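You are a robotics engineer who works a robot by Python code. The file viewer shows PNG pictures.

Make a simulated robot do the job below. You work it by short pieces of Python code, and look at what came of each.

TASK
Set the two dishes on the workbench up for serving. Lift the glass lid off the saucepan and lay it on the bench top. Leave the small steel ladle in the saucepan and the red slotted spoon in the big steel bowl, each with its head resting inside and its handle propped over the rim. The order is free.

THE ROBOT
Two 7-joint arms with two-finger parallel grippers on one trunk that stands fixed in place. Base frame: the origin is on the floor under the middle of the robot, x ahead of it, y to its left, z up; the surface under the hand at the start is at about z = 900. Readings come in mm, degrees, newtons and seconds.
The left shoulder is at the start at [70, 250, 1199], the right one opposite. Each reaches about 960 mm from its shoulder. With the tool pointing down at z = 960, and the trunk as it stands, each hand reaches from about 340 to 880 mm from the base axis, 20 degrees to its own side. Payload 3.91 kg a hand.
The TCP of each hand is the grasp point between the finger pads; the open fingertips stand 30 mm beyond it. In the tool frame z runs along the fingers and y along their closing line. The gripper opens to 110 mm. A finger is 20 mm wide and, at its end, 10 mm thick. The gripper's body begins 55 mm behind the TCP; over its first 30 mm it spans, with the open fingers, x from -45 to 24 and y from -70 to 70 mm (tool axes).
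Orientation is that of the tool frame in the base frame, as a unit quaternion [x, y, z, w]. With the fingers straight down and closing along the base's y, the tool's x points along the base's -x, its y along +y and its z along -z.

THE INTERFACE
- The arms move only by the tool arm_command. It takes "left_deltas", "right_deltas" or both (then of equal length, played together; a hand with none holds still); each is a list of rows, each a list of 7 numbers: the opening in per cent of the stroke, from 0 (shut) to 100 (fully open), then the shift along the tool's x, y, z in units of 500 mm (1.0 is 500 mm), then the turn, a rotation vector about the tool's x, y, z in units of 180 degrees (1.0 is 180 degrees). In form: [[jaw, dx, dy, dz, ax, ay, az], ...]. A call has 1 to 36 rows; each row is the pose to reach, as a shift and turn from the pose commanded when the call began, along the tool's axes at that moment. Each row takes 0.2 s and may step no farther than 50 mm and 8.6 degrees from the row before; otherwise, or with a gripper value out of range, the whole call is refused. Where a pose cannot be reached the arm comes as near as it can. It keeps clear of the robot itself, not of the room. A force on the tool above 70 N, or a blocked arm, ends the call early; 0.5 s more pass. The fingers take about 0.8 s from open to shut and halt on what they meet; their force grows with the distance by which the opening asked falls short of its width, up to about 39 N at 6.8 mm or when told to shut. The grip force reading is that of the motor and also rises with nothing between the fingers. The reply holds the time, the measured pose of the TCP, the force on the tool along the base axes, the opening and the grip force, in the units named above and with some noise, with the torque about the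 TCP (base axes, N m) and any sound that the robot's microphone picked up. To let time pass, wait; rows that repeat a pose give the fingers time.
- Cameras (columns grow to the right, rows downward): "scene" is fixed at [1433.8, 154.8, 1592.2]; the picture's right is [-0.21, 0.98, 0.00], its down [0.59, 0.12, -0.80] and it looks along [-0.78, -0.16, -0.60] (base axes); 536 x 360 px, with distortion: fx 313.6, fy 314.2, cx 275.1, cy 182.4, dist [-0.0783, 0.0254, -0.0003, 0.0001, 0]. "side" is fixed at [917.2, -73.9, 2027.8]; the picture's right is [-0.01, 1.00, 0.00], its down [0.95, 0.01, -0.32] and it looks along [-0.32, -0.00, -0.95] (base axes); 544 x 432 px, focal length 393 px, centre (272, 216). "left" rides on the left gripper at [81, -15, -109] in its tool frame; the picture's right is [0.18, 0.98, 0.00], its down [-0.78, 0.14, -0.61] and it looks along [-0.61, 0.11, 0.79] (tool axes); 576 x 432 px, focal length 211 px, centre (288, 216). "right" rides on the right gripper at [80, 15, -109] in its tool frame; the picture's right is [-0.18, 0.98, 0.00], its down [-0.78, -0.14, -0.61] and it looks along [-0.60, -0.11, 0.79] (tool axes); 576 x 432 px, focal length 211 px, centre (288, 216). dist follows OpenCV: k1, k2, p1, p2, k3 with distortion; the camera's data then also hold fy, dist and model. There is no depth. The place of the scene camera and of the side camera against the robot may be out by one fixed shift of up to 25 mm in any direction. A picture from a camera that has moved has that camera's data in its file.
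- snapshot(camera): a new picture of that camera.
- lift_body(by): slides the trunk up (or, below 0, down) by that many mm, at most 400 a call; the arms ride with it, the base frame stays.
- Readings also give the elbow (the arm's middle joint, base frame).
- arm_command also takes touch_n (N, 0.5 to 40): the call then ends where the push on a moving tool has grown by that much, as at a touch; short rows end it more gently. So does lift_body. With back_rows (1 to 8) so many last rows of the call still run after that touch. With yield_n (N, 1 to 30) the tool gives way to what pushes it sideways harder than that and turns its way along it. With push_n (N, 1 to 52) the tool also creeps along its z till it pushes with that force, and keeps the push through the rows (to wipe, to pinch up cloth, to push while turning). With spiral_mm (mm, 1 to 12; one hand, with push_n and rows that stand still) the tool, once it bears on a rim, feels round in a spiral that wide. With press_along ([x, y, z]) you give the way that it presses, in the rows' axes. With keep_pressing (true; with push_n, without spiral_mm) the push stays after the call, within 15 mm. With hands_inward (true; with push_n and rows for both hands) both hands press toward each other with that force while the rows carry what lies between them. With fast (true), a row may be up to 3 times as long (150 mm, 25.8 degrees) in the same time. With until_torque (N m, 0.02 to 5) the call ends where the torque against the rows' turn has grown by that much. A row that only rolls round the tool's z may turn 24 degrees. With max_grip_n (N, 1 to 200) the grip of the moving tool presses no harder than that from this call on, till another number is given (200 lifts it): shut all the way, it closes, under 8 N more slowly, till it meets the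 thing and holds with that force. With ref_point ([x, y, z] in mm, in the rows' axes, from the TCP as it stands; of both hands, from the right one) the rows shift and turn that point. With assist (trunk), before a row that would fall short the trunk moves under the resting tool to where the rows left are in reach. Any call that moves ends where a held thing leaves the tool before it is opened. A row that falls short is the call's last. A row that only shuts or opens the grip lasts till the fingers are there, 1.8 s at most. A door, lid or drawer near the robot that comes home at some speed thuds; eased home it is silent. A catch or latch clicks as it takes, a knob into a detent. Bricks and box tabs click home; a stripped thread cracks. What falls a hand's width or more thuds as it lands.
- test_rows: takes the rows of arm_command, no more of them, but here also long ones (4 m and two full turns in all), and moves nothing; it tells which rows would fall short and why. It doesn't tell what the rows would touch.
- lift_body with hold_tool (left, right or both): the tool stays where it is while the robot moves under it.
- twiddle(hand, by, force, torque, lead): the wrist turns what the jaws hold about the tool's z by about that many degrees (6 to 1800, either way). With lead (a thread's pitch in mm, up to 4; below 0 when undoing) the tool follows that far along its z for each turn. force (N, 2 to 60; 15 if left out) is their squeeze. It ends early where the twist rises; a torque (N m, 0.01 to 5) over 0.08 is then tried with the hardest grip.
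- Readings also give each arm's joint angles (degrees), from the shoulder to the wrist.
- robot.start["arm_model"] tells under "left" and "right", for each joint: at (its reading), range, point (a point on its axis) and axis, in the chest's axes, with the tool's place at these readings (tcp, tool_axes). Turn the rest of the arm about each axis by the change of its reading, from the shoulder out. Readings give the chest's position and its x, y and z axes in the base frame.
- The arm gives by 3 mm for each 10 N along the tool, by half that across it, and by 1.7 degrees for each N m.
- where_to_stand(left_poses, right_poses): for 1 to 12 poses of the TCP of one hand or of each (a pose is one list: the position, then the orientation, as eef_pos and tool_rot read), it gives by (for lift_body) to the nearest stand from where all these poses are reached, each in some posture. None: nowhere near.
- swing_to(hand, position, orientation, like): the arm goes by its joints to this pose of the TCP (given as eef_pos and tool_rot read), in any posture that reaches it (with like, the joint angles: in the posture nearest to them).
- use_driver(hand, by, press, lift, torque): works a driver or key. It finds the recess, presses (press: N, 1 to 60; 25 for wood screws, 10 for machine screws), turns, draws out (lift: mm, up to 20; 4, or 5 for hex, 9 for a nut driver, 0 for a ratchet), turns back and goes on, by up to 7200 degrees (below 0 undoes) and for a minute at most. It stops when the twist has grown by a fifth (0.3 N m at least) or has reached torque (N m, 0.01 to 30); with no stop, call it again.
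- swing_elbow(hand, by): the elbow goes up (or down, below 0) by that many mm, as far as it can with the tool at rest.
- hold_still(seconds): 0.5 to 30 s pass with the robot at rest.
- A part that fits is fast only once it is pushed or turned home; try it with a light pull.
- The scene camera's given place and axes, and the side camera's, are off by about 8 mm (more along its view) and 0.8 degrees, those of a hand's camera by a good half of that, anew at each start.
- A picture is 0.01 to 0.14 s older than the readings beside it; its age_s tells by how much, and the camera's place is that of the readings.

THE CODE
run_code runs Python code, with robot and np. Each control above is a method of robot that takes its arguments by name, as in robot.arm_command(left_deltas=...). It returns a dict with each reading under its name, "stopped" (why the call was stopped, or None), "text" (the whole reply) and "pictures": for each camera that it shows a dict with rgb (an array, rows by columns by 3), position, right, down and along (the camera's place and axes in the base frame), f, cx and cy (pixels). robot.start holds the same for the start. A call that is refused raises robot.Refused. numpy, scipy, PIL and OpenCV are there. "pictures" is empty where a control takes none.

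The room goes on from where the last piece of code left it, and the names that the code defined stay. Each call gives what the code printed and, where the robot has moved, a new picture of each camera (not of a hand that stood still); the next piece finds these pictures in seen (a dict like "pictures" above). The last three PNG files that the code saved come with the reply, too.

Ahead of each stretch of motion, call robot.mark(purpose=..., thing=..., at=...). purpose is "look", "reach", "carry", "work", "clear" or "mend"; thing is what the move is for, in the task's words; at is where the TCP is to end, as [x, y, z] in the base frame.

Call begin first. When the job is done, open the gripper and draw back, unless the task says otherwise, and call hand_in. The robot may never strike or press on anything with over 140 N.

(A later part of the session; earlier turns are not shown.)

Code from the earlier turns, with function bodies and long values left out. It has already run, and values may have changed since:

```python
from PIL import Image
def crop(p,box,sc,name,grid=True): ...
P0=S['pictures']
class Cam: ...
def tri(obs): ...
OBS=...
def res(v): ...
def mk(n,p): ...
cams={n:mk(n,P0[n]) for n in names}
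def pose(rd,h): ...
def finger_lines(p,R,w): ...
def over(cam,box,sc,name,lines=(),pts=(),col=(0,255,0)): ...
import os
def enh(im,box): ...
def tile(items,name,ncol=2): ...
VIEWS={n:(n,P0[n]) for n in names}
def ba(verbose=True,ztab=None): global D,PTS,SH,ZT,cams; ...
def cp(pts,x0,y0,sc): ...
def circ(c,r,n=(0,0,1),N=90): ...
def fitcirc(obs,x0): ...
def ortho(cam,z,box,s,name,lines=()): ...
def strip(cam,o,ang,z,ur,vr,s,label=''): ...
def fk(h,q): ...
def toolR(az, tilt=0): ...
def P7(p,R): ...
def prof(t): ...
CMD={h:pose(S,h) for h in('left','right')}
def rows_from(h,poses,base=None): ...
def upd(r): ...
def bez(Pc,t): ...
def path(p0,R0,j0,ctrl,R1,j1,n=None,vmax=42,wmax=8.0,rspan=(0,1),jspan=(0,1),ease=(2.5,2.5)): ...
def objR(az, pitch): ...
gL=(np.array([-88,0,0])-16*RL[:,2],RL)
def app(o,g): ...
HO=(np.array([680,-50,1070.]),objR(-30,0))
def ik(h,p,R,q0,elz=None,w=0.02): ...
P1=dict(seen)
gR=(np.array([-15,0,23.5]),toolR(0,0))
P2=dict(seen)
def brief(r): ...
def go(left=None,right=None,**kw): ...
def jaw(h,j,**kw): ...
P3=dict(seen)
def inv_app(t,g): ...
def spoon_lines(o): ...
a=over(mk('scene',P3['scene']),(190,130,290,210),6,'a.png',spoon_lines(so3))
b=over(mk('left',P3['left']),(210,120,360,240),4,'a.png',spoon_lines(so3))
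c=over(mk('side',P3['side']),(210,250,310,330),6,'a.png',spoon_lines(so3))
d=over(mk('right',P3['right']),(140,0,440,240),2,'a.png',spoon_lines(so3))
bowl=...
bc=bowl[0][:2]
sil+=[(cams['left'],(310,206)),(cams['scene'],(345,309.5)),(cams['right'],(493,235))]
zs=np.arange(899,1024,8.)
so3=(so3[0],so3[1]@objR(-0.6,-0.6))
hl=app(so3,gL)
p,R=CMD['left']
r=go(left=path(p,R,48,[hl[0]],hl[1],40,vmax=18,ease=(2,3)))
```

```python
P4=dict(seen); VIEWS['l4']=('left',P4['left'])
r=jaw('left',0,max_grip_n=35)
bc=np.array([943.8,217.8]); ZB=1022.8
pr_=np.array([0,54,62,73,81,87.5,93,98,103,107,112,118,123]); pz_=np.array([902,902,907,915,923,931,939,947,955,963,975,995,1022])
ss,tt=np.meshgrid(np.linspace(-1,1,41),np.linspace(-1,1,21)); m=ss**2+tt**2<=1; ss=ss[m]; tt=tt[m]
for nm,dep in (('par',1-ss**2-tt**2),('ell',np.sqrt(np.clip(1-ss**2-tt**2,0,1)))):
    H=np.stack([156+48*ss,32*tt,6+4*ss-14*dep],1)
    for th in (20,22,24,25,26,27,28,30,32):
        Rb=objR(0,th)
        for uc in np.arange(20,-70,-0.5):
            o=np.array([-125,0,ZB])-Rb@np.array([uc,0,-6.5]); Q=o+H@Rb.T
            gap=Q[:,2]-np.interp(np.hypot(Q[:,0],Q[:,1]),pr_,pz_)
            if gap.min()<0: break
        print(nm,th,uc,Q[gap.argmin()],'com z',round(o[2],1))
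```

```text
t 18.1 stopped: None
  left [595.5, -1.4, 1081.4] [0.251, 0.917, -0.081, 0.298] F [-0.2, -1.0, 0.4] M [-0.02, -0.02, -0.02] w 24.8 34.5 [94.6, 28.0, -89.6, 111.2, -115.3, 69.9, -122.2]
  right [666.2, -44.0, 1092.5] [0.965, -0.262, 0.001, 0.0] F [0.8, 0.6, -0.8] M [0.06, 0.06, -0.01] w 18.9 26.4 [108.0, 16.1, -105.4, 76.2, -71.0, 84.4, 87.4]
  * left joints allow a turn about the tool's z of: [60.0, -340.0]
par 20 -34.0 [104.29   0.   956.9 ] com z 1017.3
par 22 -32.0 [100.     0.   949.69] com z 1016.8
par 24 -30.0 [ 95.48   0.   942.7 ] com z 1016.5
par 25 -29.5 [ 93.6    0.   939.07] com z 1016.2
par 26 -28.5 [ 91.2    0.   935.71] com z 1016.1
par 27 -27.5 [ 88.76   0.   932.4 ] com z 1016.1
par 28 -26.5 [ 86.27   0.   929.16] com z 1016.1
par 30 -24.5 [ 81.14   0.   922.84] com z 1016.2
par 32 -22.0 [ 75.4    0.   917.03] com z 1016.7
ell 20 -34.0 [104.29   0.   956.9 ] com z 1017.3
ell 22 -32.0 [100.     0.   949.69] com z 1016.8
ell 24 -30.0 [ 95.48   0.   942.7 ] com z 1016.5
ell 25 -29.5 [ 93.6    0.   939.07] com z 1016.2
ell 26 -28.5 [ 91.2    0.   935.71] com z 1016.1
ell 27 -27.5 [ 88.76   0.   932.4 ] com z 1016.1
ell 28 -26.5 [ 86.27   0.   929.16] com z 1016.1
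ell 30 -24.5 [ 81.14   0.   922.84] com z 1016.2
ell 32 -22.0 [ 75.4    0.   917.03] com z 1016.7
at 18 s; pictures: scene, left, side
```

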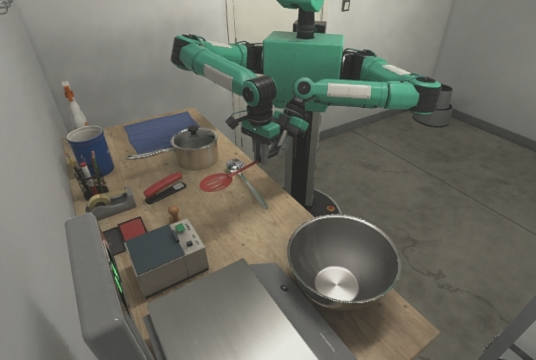

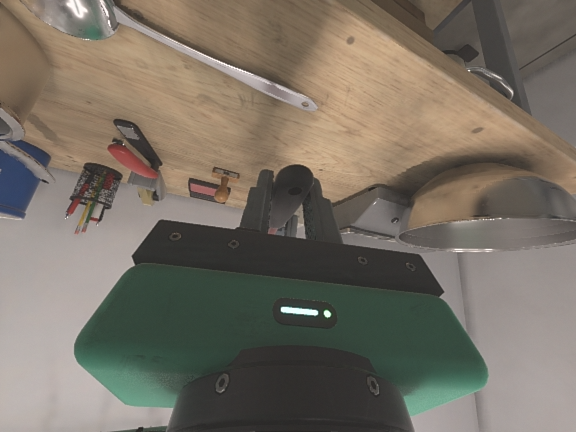

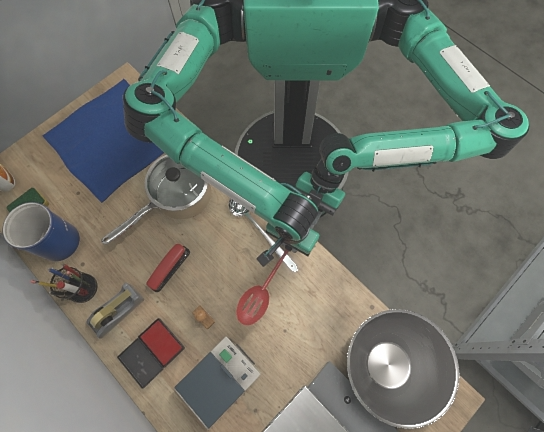

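```python
so4=inv_app(CMD['right'],gR); so4=(so4[0],so4[1]@objR(-0.4,-0.6))
pl,Rl=CMD['left']; gL2=(so4[1].T@(pl-so4[0]),so4[1].T@Rl); print(gL2[0])
def bowlpose(az,th,uc):
    Rb=objR(az,th); d=np.array([np.cos(np.radians(az)),np.sin(np.radians(az)),0]); return np.array([*bc,ZB])-125*d-Rb@np.array([uc,0,-6.5]),Rb
OB=bowlpose(32,26,-28); bl=app(OB,gL2); d32=objR(32,0)[:,0]
hov=bl[0]+[0,0,22]-5*d32
pL=path(pl,Rl,0,[pl+[10,90,40],hov-90*d32+[0,0,85],hov-25*d32+[0,0,50],hov],bl[1],0,vmax=25,wmax=5.5,ease=(3,4))
for p,R,j in pL:
    o=inv_app((p,R),gL2); Q=o[0]+np.vstack([H,[[u,0,-7] for u in range(-124,110,5)]])@o[1].T
    rr=np.hypot(*(Q[:,:2]-bc).T); print(p,'tip',o[0]+o[1]@[204,0,10],'rim clear',round(np.hypot(rr-127,Q[:,2]-ZB).min(),1))
print(robot.test_rows(left_deltas=rows_from('left',pL+[(*bl,0)]))['text'])
```

```text
[-97.43   0.31  13.58]
[ 596.2     3.72 1083.76] tip [ 857.42 -146.73 1082.07] rim clear 211.9
[ 599.06   15.7  1089.94] tip [ 866.04 -124.11 1083.44] rim clear 191.5
[ 607.1    32.91 1100.77] tip [ 882.79  -88.08 1085.73] rim clear 158.2
[ 620.74   48.69 1113.21] tip [ 904.69  -49.24 1087.71] rim clear 123.8
[ 638.14   60.97 1124.69] tip [ 928.17  -12.59 1088.12] rim clear 93.1
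[ 657.7    70.44 1134.07] tip [ 951.3    21.7  1086.21] rim clear 69.4
[ 678.25   78.07 1140.71] tip [ 972.87   54.33 1081.45] rim clear 53.0
[ 698.82   84.65 1144.18] tip [ 991.86   85.9  1073.54] rim clear 42.2
[ 718.55   90.77 1144.23] tip [1007.48  116.75 1062.29] rim clear 34.0
[ 736.78   96.8  1140.78] tip [1019.07  147.05 1047.74] rim clear 28.1
[ 752.99  102.89 1133.92] tip [1026.18  176.74 1030.08] rim clear 28.8
[ 766.8   108.99 1123.91] tip [1028.51  205.55 1009.66] rim clear 38.7
[ 777.26  114.4  1112.24] tip [1026.31  231.02  988.78] rim clear 33.5
[ 783.45  118.   1102.54] tip [1022.09  248.58  972.66] rim clear 25.7
[ 786.72  120.01 1096.03] tip [1018.32  259.07  962.25] rim clear 20.3
[ 787.94  120.77 1093.28] tip [1016.52  263.24  957.93] rim clear 18.0
every row is in reach
at 18 s; pictures: scene, side
```

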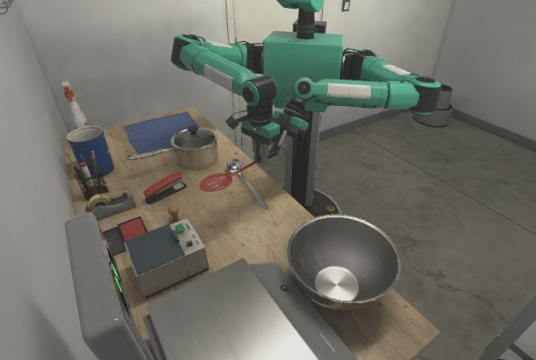

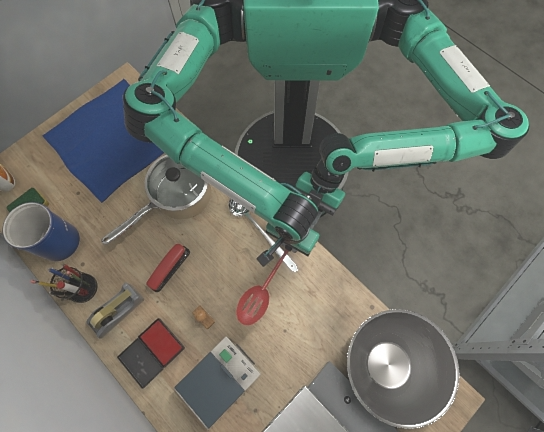

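```python
p,R=CMD['right']; kn=np.array([460,-360.3])
robot.mark(purpose='clear',thing='red slotted spoon',at=[float(a) for a in p+[5,-8,45]])
pR=path(p,R,45,[p+[8,-5,75],(640,-130,1195),(*kn,1180),(*kn,1112)],toolR(5),65,n=19,rspan=(0.2,1),ease=(2.5,5))
for a in pR[:5]: print(R.T@(a[0]-p))
r=jaw('right',45)
if r['stopped'] is None and r['left_grip_width']>20:
    robot.mark(purpose='carry',thing='red slotted spoon',at=[float(a) for a in bl[0]])
    pl,Rl=CMD['left']
    pL=[(pl,Rl,0)]*3+path(pl,Rl,0,[pl+[5,90,40],hov-90*d32+[0,0,92],hov-25*d32+[0,0,55],hov],bl[1],0,n=16,vmax=25,wmax=5.5,ease=(3,4))
    r=go(left=pL,right=pR)
```

```text
[ 1.02  0.4  -7.73]
[  3.56   5.11 -25.86]
[  6.52  22.13 -47.44]
[  7.88  46.14 -61.41]
[  8.01  72.61 -70.16]
t 18.9 stopped: None
  left [596.9, -1.4, 1081.3] [0.251, 0.918, -0.081, 0.297] F [0.1, -0.1, -0.1] M [0.07, 0.08, 0.01] w 24.8 34.2 [94.7, 28.0, -89.6, 111.1, -115.1, 70.0, -122.3]
  right [666.7, -44.0, 1092.6] [0.965, -0.263, 0.001, 0.0] F [-0.2, -0.6, 0.2] M [-0.01, -0.03, -0.02] w 49.2 0.0 [108.0, 16.0, -105.4, 76.1, -71.0, 84.5, 87.3]
  * right joints allow a turn about the tool's z of: [90.0, -260.0]
t 23.9 stopped: None
  left [789.0, 122.1, 1093.6] [-0.276, 0.958, 0.022, 0.079] F [-0.4, -0.1, -0.9] M [-0.07, 0.08, -0.02] w 24.8 34.4 [97.2, 13.9, -90.1, 53.4, -94.4, 92.2, -108.8]
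  right [461.8, -357.7, 1114.5] [0.999, 0.045, 0.0, 0.002] F [0.6, 0.0, -0.1] M [-0.02, 0.0, 0.01] w 70.1 0.0 [117.0, 71.5, -102.9, 121.2, -76.7, 96.6, 44.2]
  * left joints allow a turn about the tool's z of: [60.0, -280.0]
  * right joints allow a turn about the tool's z of: [130.0, -210.0]
at 24 s; pictures: scene, right, left, side
```

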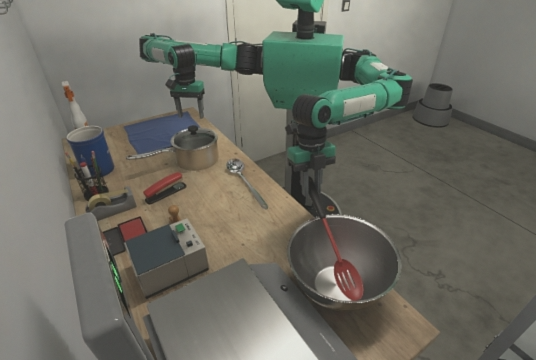

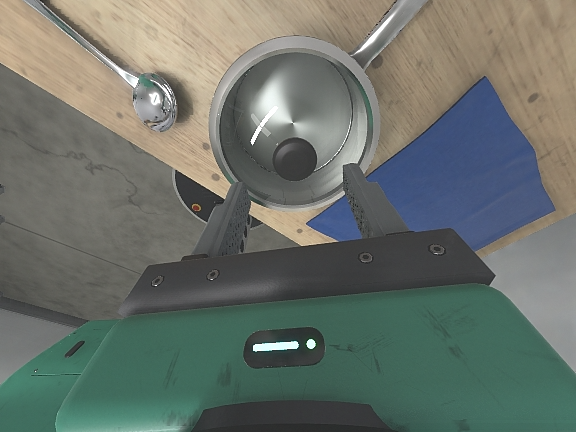

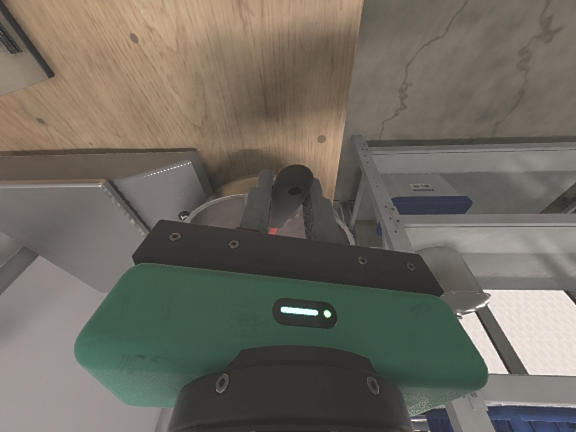

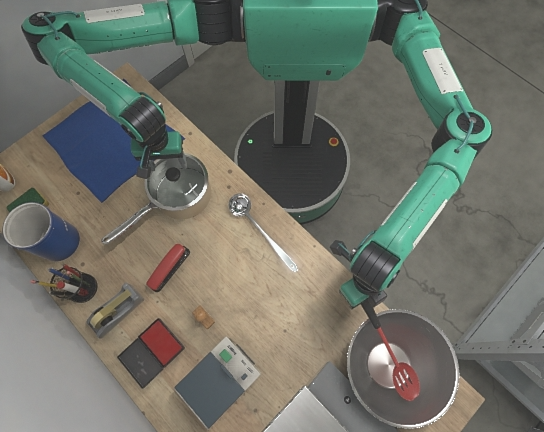

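```python
P5=dict(seen); VIEWS['r5']=('right',P5['right'])
o5=inv_app(CMD['left'],gL2)
L=spoon_lines(o5)+[circ((*bc,ZB),125)]
a=over(mk('scene',P5['scene']),(285,185,405,315),5,'a.png',L); b=over(mk('side',P5['side']),(343,298,463,428),5,'a.png',L)
Image.fromarray(np.hstack([a,b])).save('a.png')
r=upd(robot.hold_still(seconds=2)); brief(r)
```

```text
t 25.9 stopped: None
  left [789.0, 121.8, 1093.6] [-0.276, 0.958, 0.022, 0.079] F [0.1, -0.7, -1.1] M [-0.01, 0.07, 0.01] w 24.8 33.7 [97.2, 13.9, -90.1, 53.4, -94.4, 92.2, -108.9]
  right [461.9, -358.2, 1114.2] [0.999, 0.045, 0.0, 0.002] F [-0.5, 0.1, -0.8] M [0.0, -0.04, 0.02] w 70.1 0.0 [116.9, 71.5, -102.9, 121.2, -76.7, 96.6, 44.2]
at 26 s; pictures: scene, side, a.png
```

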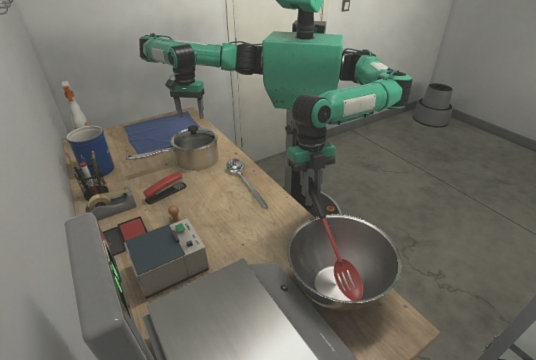

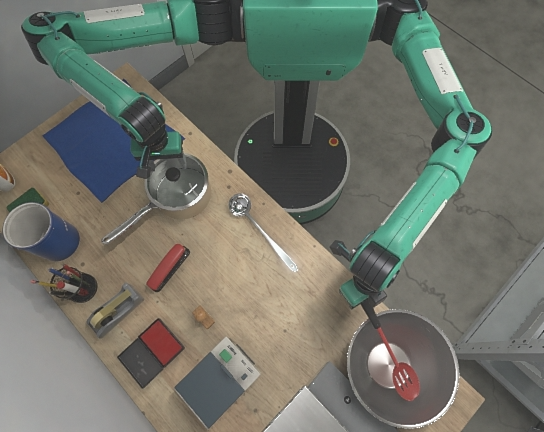

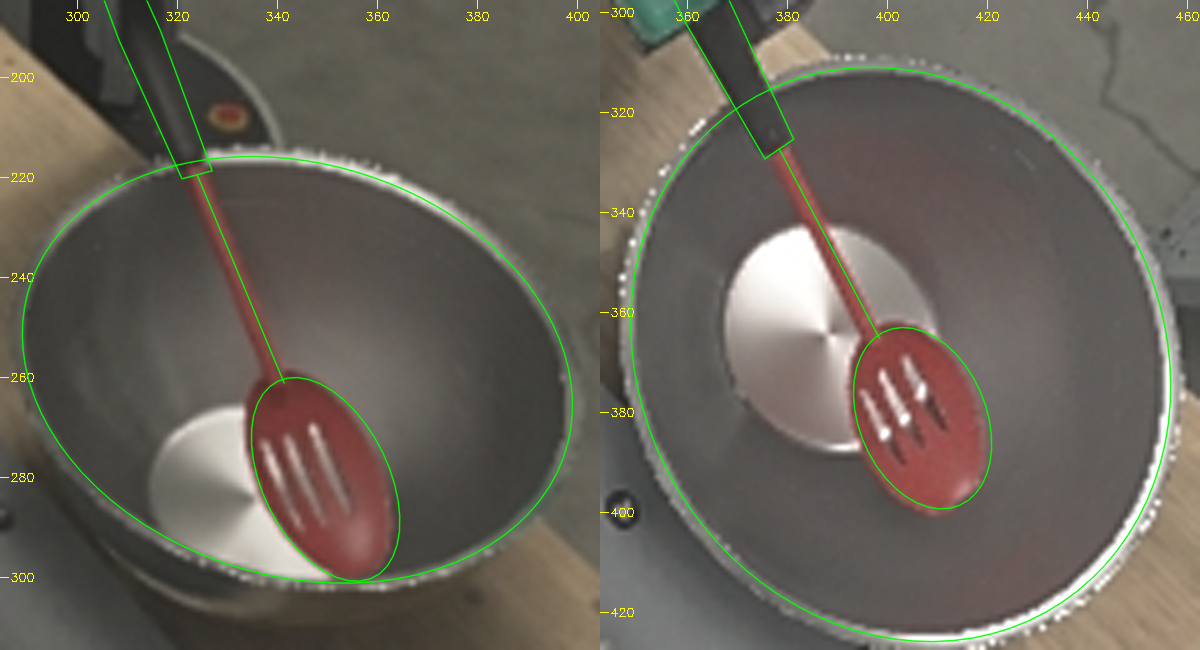

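```python
p,R=CMD['left']; print(bl[0])
r=go(left=path(p,R,0,[bl[0]+[0,0,8],bl[0]+[0,0,-4]],bl[1],0,n=9,ease=(0,5)),touch_n=1.5)
o6=inv_app(CMD['left'],gL2); print('tip',o6[0]+o6[1]@[204,0,10], CMD['left'][0]-bl[0])
```

```text
[ 792.18  123.42 1071.28]
t 27.8 stopped: stopped in row 7 (left hand): the force on the tool changed by as much as was asked; the commanded pose now lies on the row's line, as far along as the tool got
  left [790.6, 122.7, 1074.5] [-0.276, 0.958, 0.023, 0.08] F [-0.7, 0.6, -0.7] M [0.02, 0.04, 0.03] w 24.8 34.6 [95.8, 14.0, -90.6, 53.2, -95.0, 90.7, -108.9]
  right [462.0, -358.2, 1114.1] [0.999, 0.045, -0.001, 0.002] F [-0.1, 0.9, 0.0] M [-0.01, 0.0, -0.02] w 70.1 0.1 [118.5, 71.4, -104.8, 121.1, -76.5, 96.0, 44.1]
  * left joints allow a turn about the tool's z of: [60.0, -280.0]
  * stopped in row 7 (left hand): the force on the tool changed by as much as was asked; the commanded pose now lies on the row's line, as far along as the tool got
tip [1019.88  265.25  940.4 ] [-1.58 -0.72  3.22]
at 28 s; pictures: scene, left, side
```

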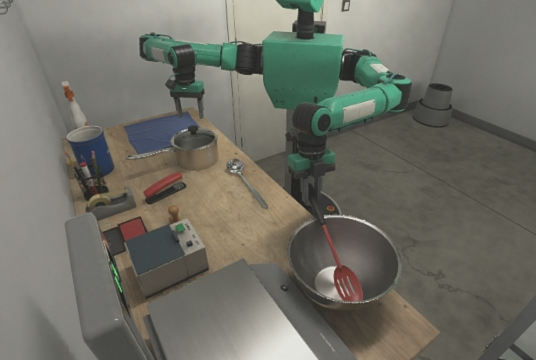

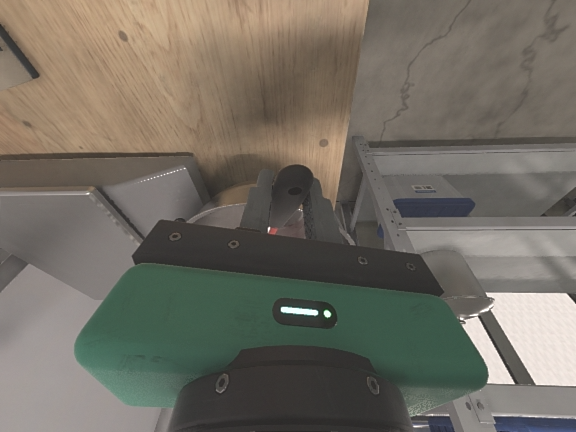

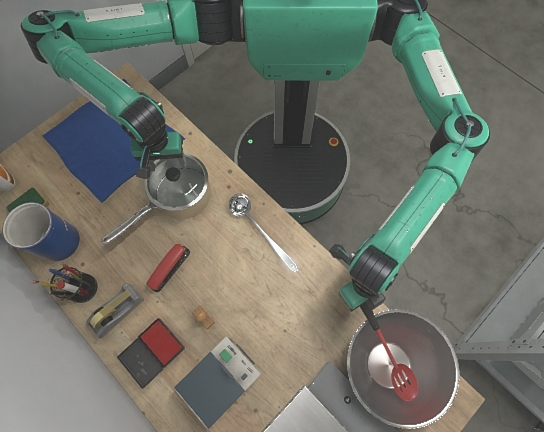

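```python
robot.mark(purpose='clear',thing='red slotted spoon',at=[620.,230.,1200.])
r=upd(robot.arm_command(left_deltas=[[26,0,0,0,0,0,0],[42,0,0,0,0,0,0]])); brief(r)
```

```text
t 28.8 stopped: None
  left [791.0, 122.9, 1074.7] [-0.276, 0.958, 0.024, 0.078] F [-1.0, -0.4, 1.0] M [-0.01, 0.01, -0.04] w 46.8 0.1 [95.8, 13.8, -90.6, 52.8, -95.0, 90.8, -109.2]
  right [460.7, -358.7, 1114.5] [0.999, 0.045, 0.0, 0.002] F [-0.8, -0.1, 0.1] M [-0.02, -0.05, 0.0] w 70.1 0.0 [118.5, 71.4, -104.8, 121.2, -76.5, 96.0, 44.1]
  * left joints allow a turn about the tool's z of: [60.0, -280.0]
at 29 s; pictures: scene, left, side
```

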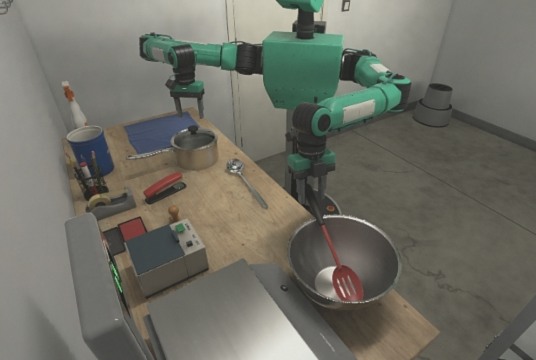

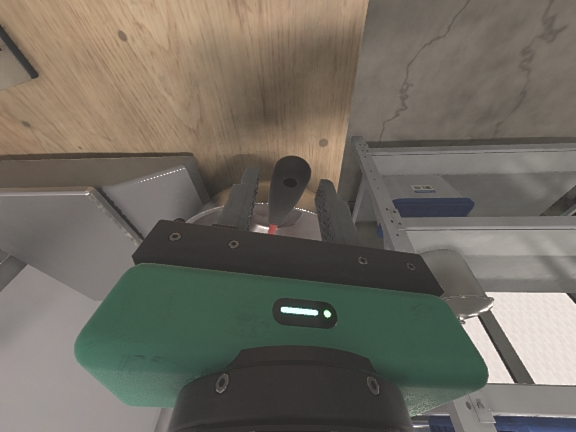

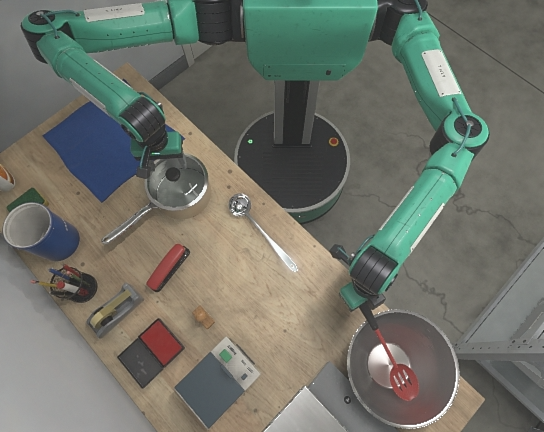

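```python
c5=mk('right',P5['right'])
over(c5,(180,20,420,225),5,'a.png',pts=[PTS[k] for k in ['A','B','E','K','knob']]);
tile([(P0['scene'],(175,118,215,148),14),(P0['side'],(155,160,195,190),14),(P0['right'],(322,76,362,106),14),(P1['right'],(280,225,320,255),14)],'b.png'); os.remove('/tmp/t.png')
crop(P3['left'],(0,0,330,150),4,'c.png');
```

```text
at 29 s; pictures: a.png, b.png, c.png
```

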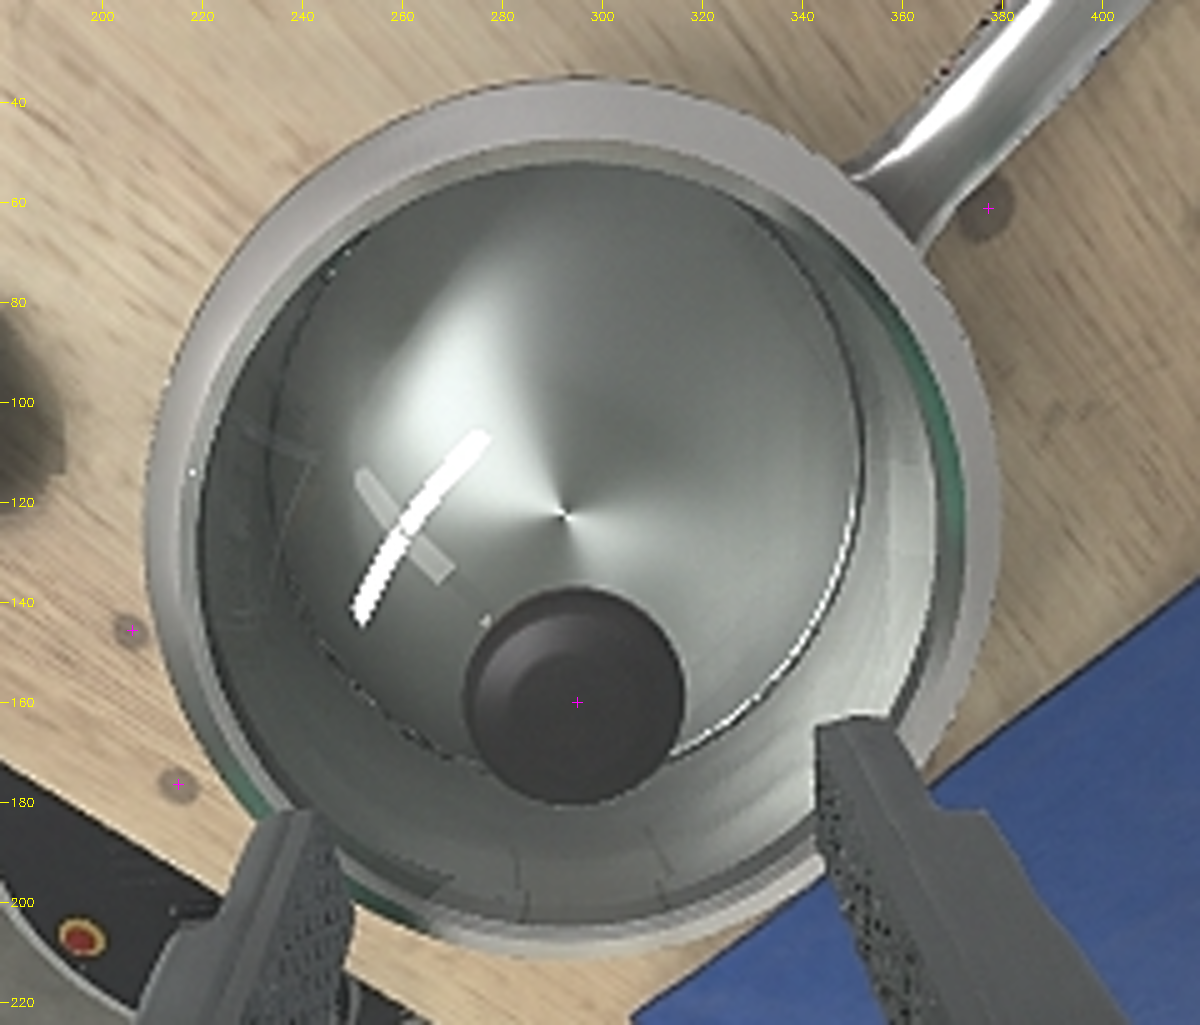

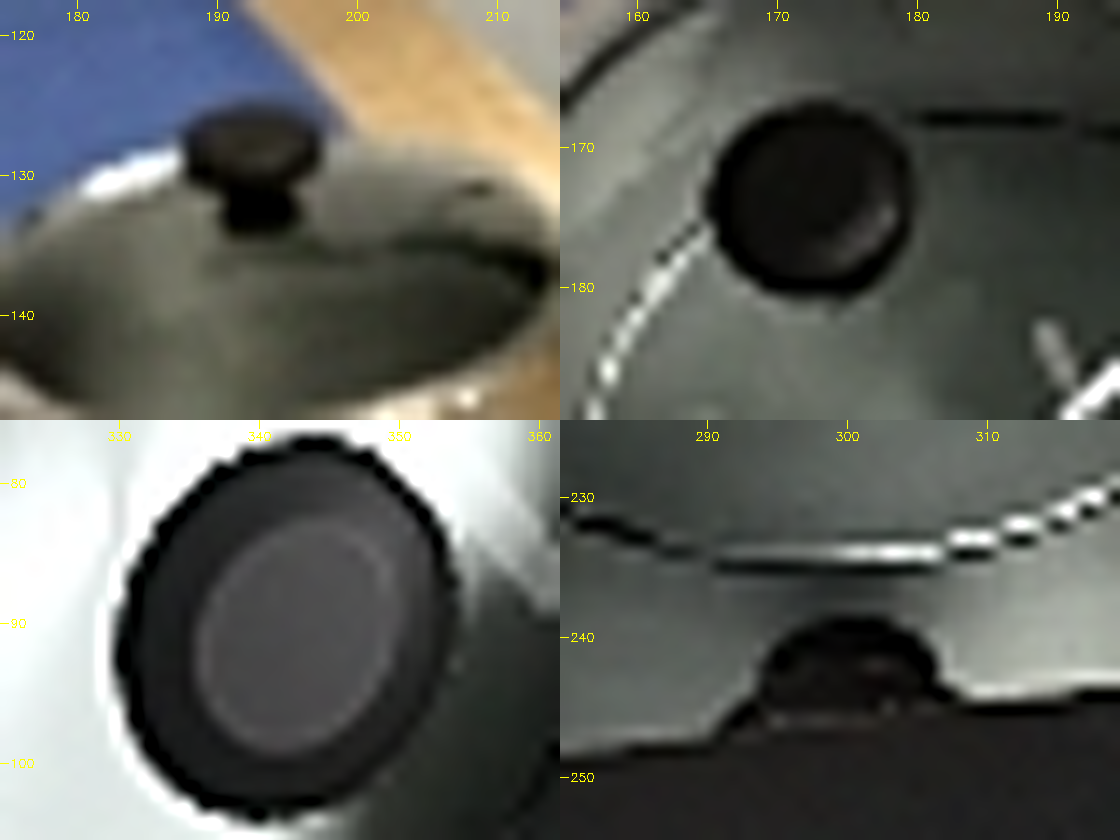

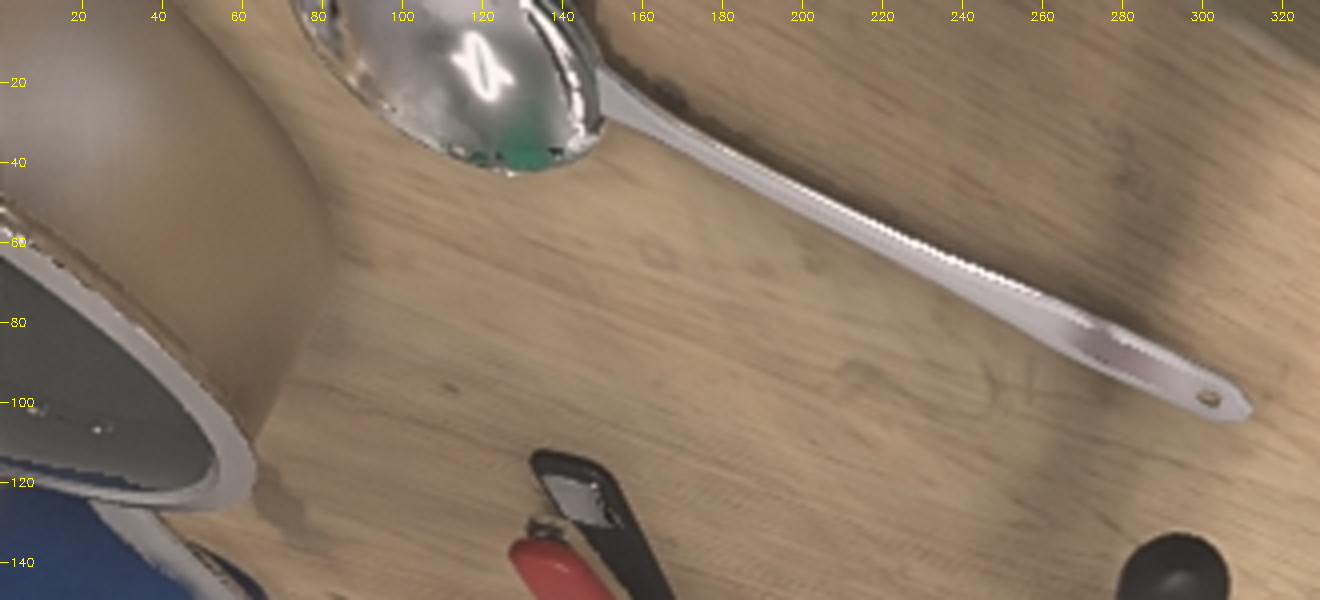

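```python
cams['r5']=c5
kb=fitcirc([(c5,cp([(578,585),(463,700),(686,695),(572,806),(497,618),(655,617),(650,775),(495,775)],180,20,5)),
 (cams['right'],cp([(315,15),(113,240),(460,180),(255,403)],322,76,14)),
 (cams['side'],cp([(255,101),(146,205),(355,198),(250,299)],155,160,14))],[460,-360,1033,18]); print(kb)
print('top',tri([(c5,cp((573,720),180,20,5)),(cams['right'],cp((298,217),322,76,14))]))
for z in (1010,1014,1018,1022): print(z,cams['r1'].at((300,238.5),z)[:2]-kb[0][:2],cams['scene'].at((193,134.3),z)[:2]-kb[0][:2])
pan=fitcirc([(c5,cp([(590,74),(143,545),(1002,510),(580,961),(290,198),(790,133),(940,293),(195,735)],180,20,5)),
 (cams['right'],cp([(490,113),(199,440),(692,340),(410,686),(280,215),(600,595),(630,188),(240,595)],250,0,5)),
 (cams['r1'],cp([(725,695),(441,910),(1010,900)],180,80,6))],[460,-360,1000,85]); print(pan)
pb=tri([(c5,cp((566,514),180,20,5)),(cams['r1'],cp((720,772),180,80,6)),(cams['side'],cp((464,314),90,130,5))]); print('pan floor',pb)
print([np.linalg.norm(c5.at(u,903)[:2]-pb[0][:2]) for u in cp([(268,460),(862,450),(680,752)],180,20,5)])
```

```text
(array([ 459.98, -359.51, 1039.06,   20.63]), array([-0.2 , -0.06, -0.73,  0.96, -0.23, -0.55,  0.11,  0.69, -0.68,  0.85, -0.71,  0.17, -0.19, -0.41, -0.34,  1.3 ]))
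top (array([ 459.4 , -359.08, 1046.21]), array([ 0.38, -0.16,  0.69, -0.22]))
1010 [3.03 3.34] [-0.14 -1.49]
1014 [6.03 5.7 ] [6.78 2.12]
1018 [9.02 8.07] [13.7   5.74]
1022 [12.01 10.44] [20.62  9.35]
(array([ 459.46, -359.71,  996.7 ,   89.28]), array([ 0.07,  0.48, -0.62,  0.47, -0.71, -0.37, -1.32,  0.4 , -0.07,  0.25, -0.02,  0.59,  0.41,  0.3 , -1.42,  1.46,  0.34,  0.02, -0.26]))
pan floor (array([ 460.49, -360.08,  908.91]), array([ 0.2 , -0.24, -0.33,  0.27,  0.3 ,  0.01]))
[np.float64(83.76200590003764), np.float64(82.30865381535962), np.float64(84.06718540262246)]
at 29 s; pictures: none, as the robot has not moved
```

```python
kn=np.array([459.8,-359.5]); kp=np.array([*kn,1053.])
robot.mark(purpose='reach',thing='glass lid',at=[float(a) for a in kp])
pl,Rl=CMD['left']; p,R=CMD['right']
pL=path(pl,Rl,42,[pl-90*Rl[:,2],(720,150,1200),(620,230,1200)],Rl,100,n=10,jspan=(0.1,0.9),ease=(2.5,3))
pR=path(p,R,65,[kp+[0,0,20],kp],toolR(5),62,n=10,ease=(2,6))
r=go(left=pL,right=pR)
```

```text
t 31.4 stopped: None
  left [620.3, 230.8, 1199.8] [-0.276, 0.958, 0.024, 0.077] F [0.3, 1.0, 0.3] M [0.0, -0.01, -0.02] w 109.7 0.1 [109.3, 41.1, -88.7, 93.9, -83.9, 102.2, -95.2]
  right [458.8, -360.0, 1053.3] [0.999, 0.045, -0.001, 0.002] F [0.2, 0.0, -0.4] M [-0.02, -0.01, -0.05] w 70.1 0.1 [111.9, 72.6, -107.2, 123.2, -83.0, 89.8, 44.3]
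  * left joints allow a turn about the tool's z of: [70.0, -270.0]
  * right joints allow a turn about the tool's z of: [120.0, -210.0]
at 31 s; pictures: scene, right, left, side
```

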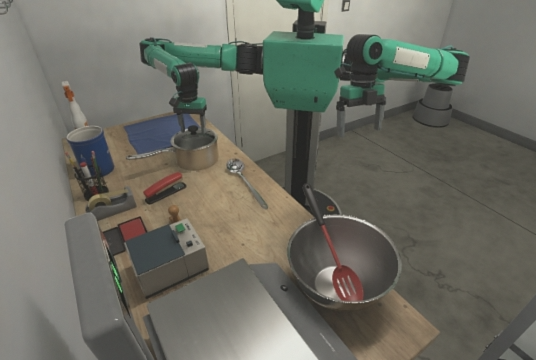

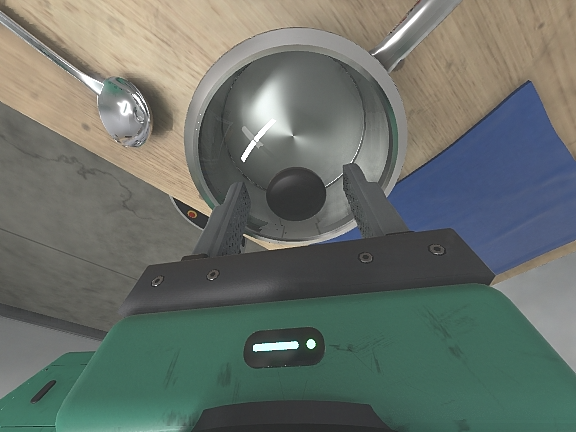

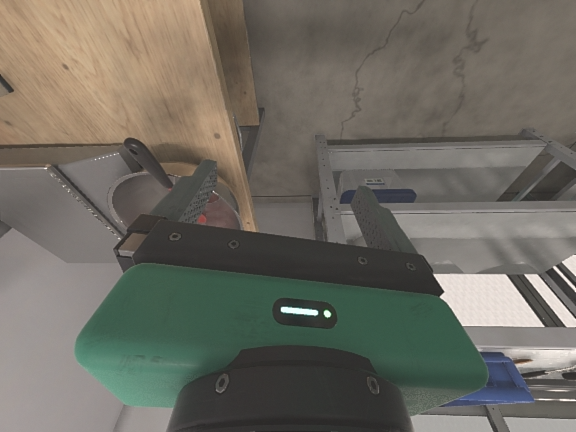

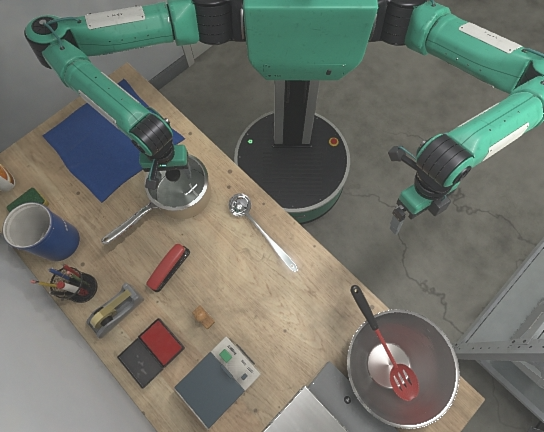

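```python
P6=dict(seen); VIEWS['r6']=('right',P6['right']); c6=mk('right',P6['right'])
print(fitcirc([(c5,cp([(578,585),(463,700),(686,695),(572,806)],180,20,5)),(c6,[(296,166),(265.5,193),(326,193),(296,221.5)]),(cams['right'],cp([(315,15),(113,240),(460,180),(255,403)],322,76,14))],[460,-360,1033,18]))
LP=np.array([703,-200.])
ortho(mk('side',P6['side']),899,(400,950,-500,100),1.8,'a.png',[circ((*LP,899),90)]);
r=jaw('right',0,max_grip_n=200)
```

```text
(array([ 460.05, -359.72, 1040.84,   20.65]), array([ 0.23, -0.01, -1.16,  0.09,  1.01, -0.02, -0.69,  1.31, -0.46,  0.89, -0.95, -0.25]))
t 32.4 stopped: None
  left [620.5, 230.7, 1200.1] [-0.276, 0.958, 0.024, 0.077] F [0.1, -0.4, -0.5] M [0.03, 0.0, -0.02] w 109.7 0.0 [109.3, 41.0, -88.6, 93.9, -83.9, 102.3, -95.2]
  right [459.4, -359.9, 1052.8] [0.999, 0.045, -0.001, 0.001] F [-0.1, 0.2, 0.3] M [-0.01, -0.01, 0.0] w 40.1 39.2 [111.9, 72.7, -107.1, 123.1, -82.9, 89.8, 44.2]
  * right joints allow a turn about the tool's z of: [120.0, -210.0]
at 32 s; pictures: scene, right, side, a.png
```

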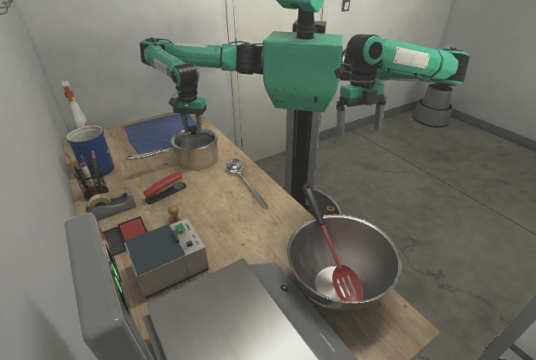

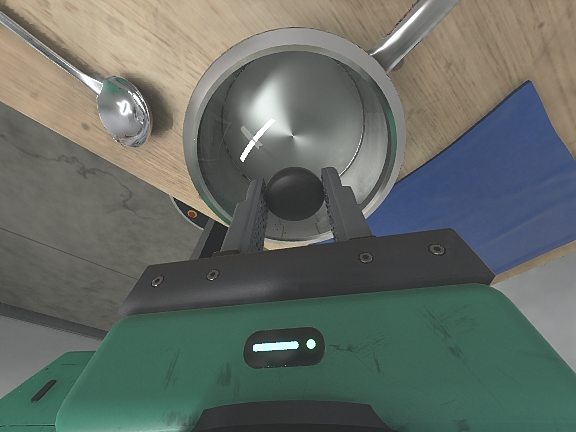

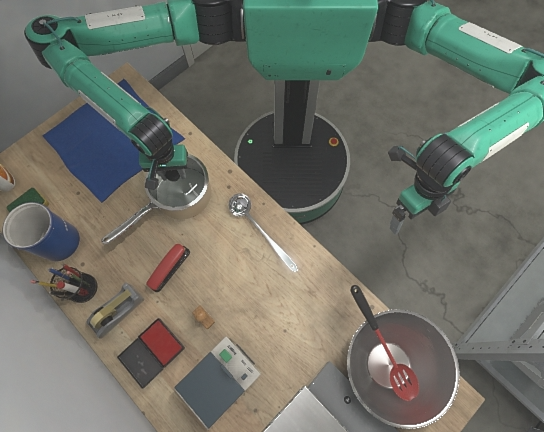

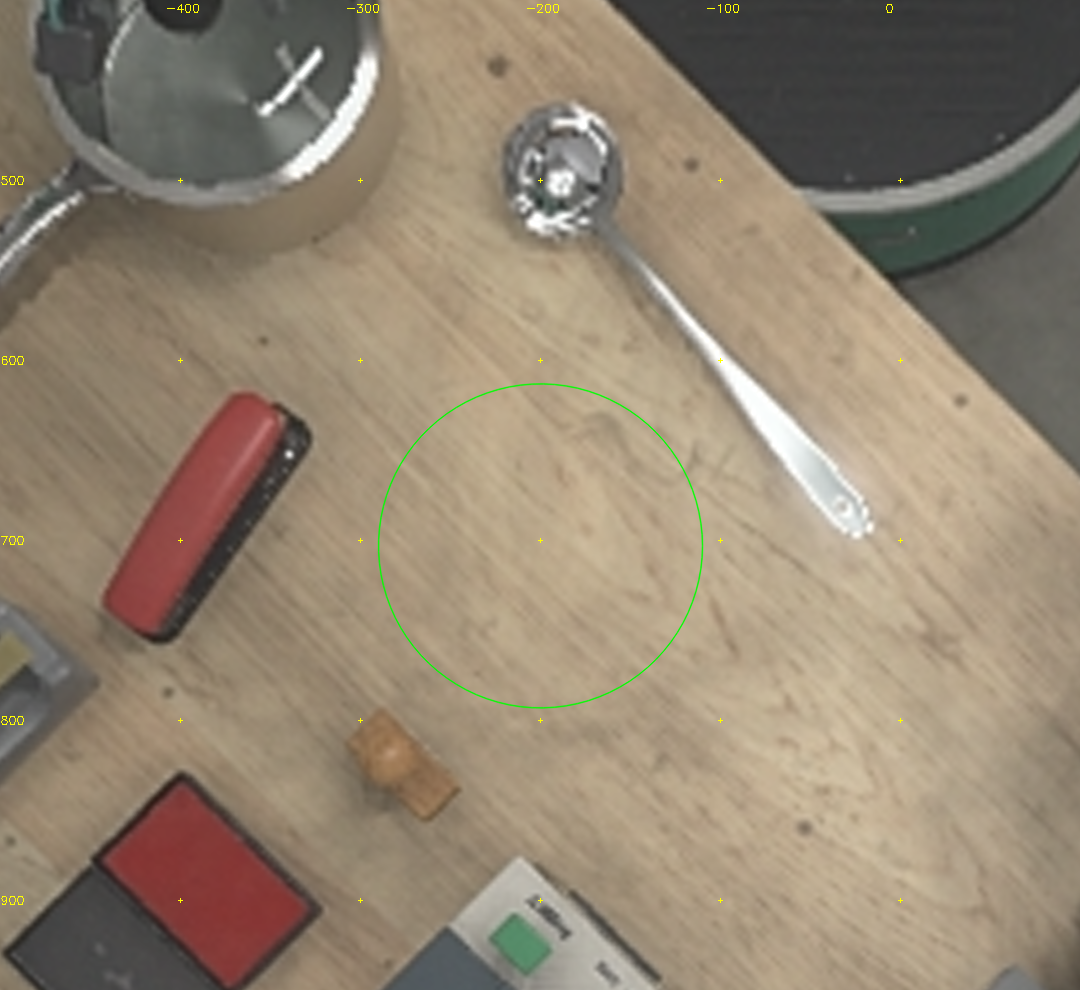

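```python
robot.mark(purpose='carry',thing='glass lid',at=[703.,-200.,964.])
p,R=CMD['right']
pR=path(p,R,0,[p+[0,0,50],p+[0,0,70],p+[0,0,75],(*LP,1150),(*LP,1060),(*LP,987)],toolR(30),0,vmax=34,rspan=(0.2,0.9),ease=(4,4))
print(np.array([a[0] for a in pR]))
r=go(right=pR)
if r['stopped'] is None and r['right_grip_width']>35:
    p,R=CMD['right']; r=go(right=path(p,R,0,[(*LP,953)],toolR(30),0,n=8,ease=(0,3)),touch_n=3)
```

```text
[[ 459.4  -359.9  1058.59]
 [ 459.5  -359.84 1072.66]
 [ 462.4  -357.93 1094.59]
 [ 481.95 -345.1  1112.81]
 [ 509.09 -327.28 1118.84]
 [ 536.73 -309.14 1119.95]
 [ 564.34 -291.01 1118.1 ]
 [ 591.75 -273.03 1113.62]
 [ 618.71 -255.33 1106.26]
 [ 644.78 -238.21 1095.27]
 [ 668.94 -222.36 1079.26]
 [ 688.73 -209.37 1056.35]
 [ 699.68 -202.18 1028.87]
 [ 702.61 -200.26 1006.85]
 [ 702.99 -200.01  992.79]
 [ 703.   -200.    987.  ]]
t 36.6 stopped: None
  left [620.3, 231.5, 1201.5] [-0.276, 0.958, 0.023, 0.078] F [0.0, 0.6, 0.5] M [-0.02, 0.0, -0.02] w 109.7 0.0 [109.3, 41.2, -88.6, 94.2, -83.9, 102.3, -95.0]
  right [705.2, -200.4, 986.5] [0.966, 0.257, 0.001, -0.001] F [0.7, 0.4, -3.4] M [-0.01, -0.02, -0.02] w 40.1 38.3 [97.6, 30.9, -105.8, 76.2, -80.9, 79.9, 13.8]
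  * right joints allow a turn about the tool's z of: [160.0, -180.0]
t 38.3 stopped: stopped in row 6 (right hand): the force on the tool changed by as much as was asked; the commanded pose now lies on the row's line, as far along as the tool got
  left [620.4, 231.4, 1201.4] [-0.276, 0.958, 0.023, 0.078] F [-0.4, -0.2, 0.5] M [0.0, 0.01, 0.0] w 109.7 0.1 [109.3, 41.2, -88.6, 94.1, -83.9, 102.3, -95.0]
  right [703.1, -200.9, 966.3] [0.966, 0.257, 0.001, 0.0] F [0.3, -0.3, -3.0] M [0.0, -0.01, 0.0] w 40.1 39.3 [96.1, 30.9, -106.2, 76.4, -82.0, 78.3, 14.1]
  * right joints allow a turn about the tool's z of: [160.0, -180.0]
  * stopped in row 6 (right hand): the force on the tool changed by as much as was asked; the commanded pose now lies on the row's line, as far along as the tool got
at 38 s; pictures: scene, right, side
```

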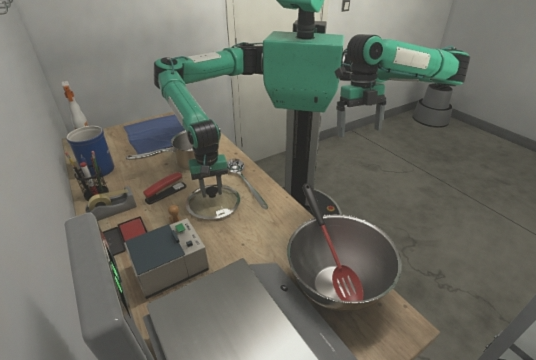

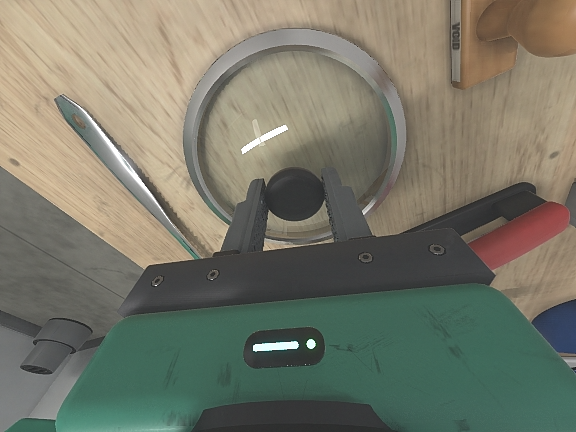

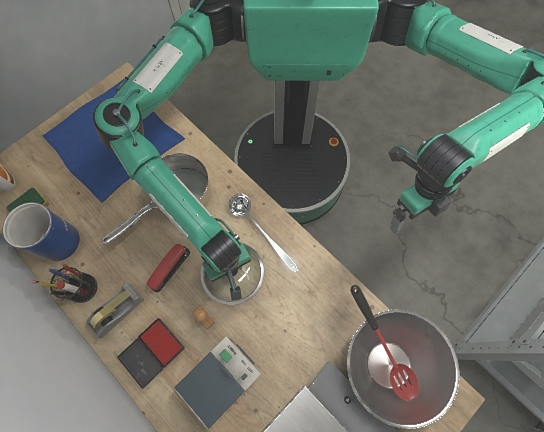

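```python
P7=dict(seen); VIEWS['r7']=('right',P7['right'])
cams={vn:mk(n,p) for vn,(n,p) in VIEWS.items()}
lo=PTS['lhole'][:2]; print(PTS['lhole']); la=np.radians(40.4)
Image.fromarray(np.vstack([strip(cams[n],lo,la,ZT+8,(-290,30),(-24,24),3.5,n) for n in ('r1','r2','r3','l3','l4','left','r7')])).save('a.png')
```

```text
[682.41 -31.51 902.59]
at 38 s; pictures: a.png
```

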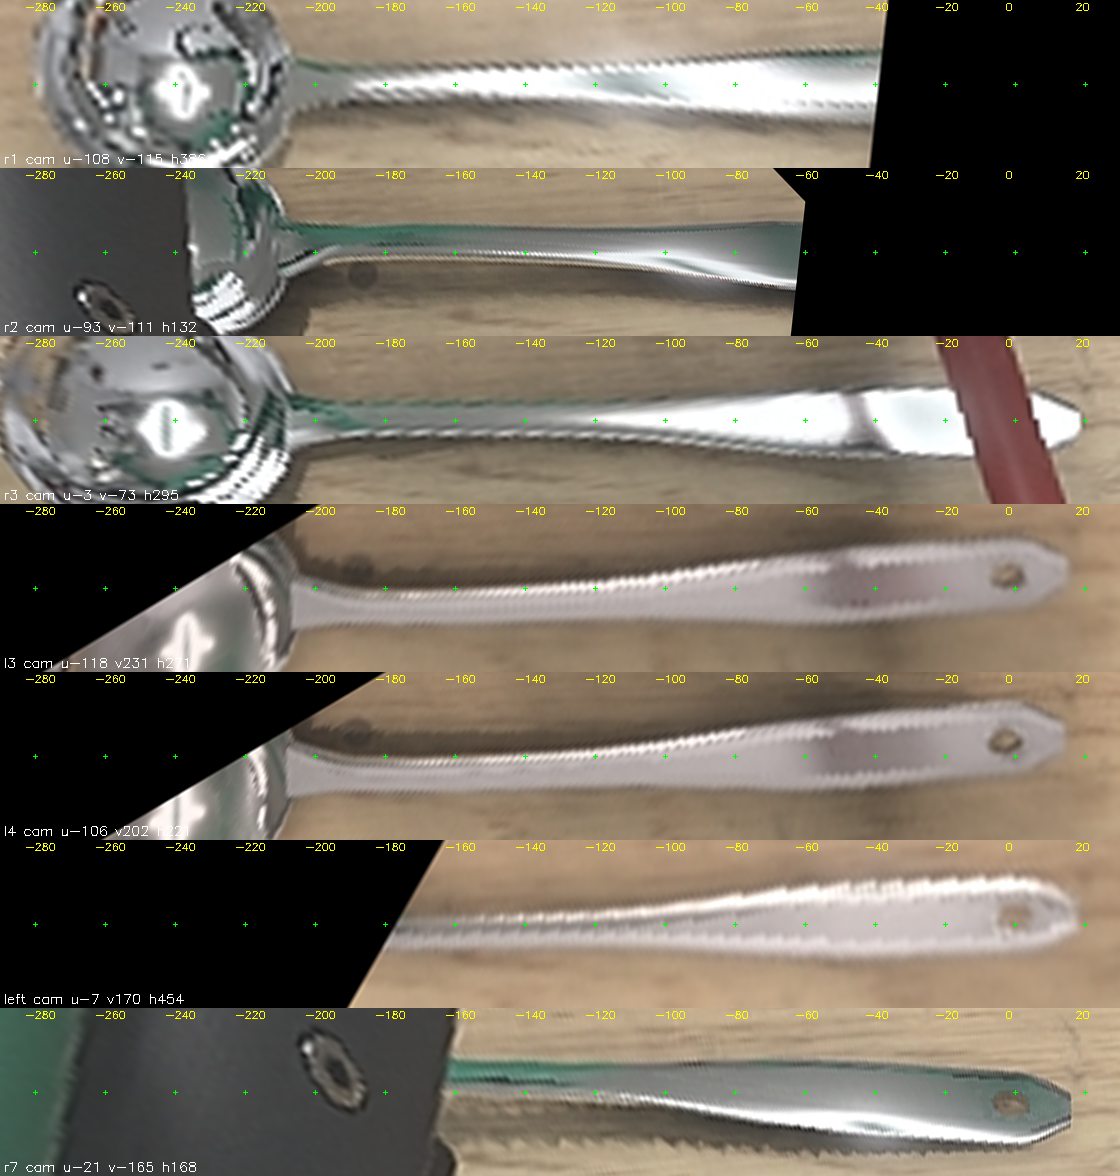

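```python
PC=np.array([459.8,-359.7]); lR0=objR(40.4,0); l0=np.array([*lo,ZT])+lR0@[0,-0.6,0]
ph,th_=np.meshgrid(np.linspace(0,2*np.pi,37),np.linspace(0,np.pi/2,15))
cup=np.stack([33.5*np.sin(th_)*np.cos(ph),33.5*np.sin(th_)*np.sin(ph),-23.8*np.cos(th_)],-1).reshape(-1,3)@objR(0,19).T+[-239,0,25]
print(cup[:,2].min(),cup[:,0].min())
hu=np.arange(-205,18,1.); hh=np.interp(hu,[-205,-170,-135,-90,-40,0,17],[13.5,13.3,12,9.8,7,4,2])-1.5
for th in (28,30,31,32,33,34,36):
    Rr=objR(0,-th); Q=cup@Rr.T; t=np.array([-83-Q[:,0].min(),0,904-Q[:,2].min()])
    Hh=np.stack([hu,0*hu,hh],1)@Rr.T+t
    print(th,'z at rim',round(np.interp(84,Hh[:,0],Hh[:,2]),1),'u',round(np.interp(84,Hh[:,0],hu),1),'finger corner',Rr@[-125,0,3]+t,'tcp',Rr@[-135,0,33]+t,'box',Rr@[-180,0,88]+t)
```

```text
-0.006978049675876008 -271.60492547222935
28 z at rim 980.7 u -96.1 finger corner [ 61.07   0.   962.18] tcp [ 38.16   0.   983.97] box [ -27.4     0.   1011.41]
30 z at rim 986.6 u -93.7 finger corner [ 59.61   0.   966.15] tcp [ 35.95   0.   987.13] box [ -30.52    0.   1012.26]
31 z at rim 989.6 u -92.4 finger corner [ 58.82   0.   968.13] tcp [ 34.79   0.   988.7 ] box [ -32.11    0.   1012.66]
32 z at rim 992.7 u -91.0 finger corner [ 57.98   0.   970.13] tcp [ 33.6    0.   990.27] box [ -33.71    0.   1013.07]
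33 z at rim 995.9 u -89.5 finger corner [ 57.1    0.   972.11] tcp [ 32.37   0.   991.83] box [ -35.33    0.   1013.44]
34 z at rim 999.1 u -87.9 finger corner [ 56.17   0.   974.07] tcp [ 31.1    0.   993.35] box [ -36.96    0.   1013.78]
36 z at rim 1005.8 u -84.5 finger corner [ 54.2    0.   977.96] tcp [ 28.47   0.   996.36] box [ -40.26    0.   1014.4 ]
at 38 s; pictures: none, as the robot has not moved
```

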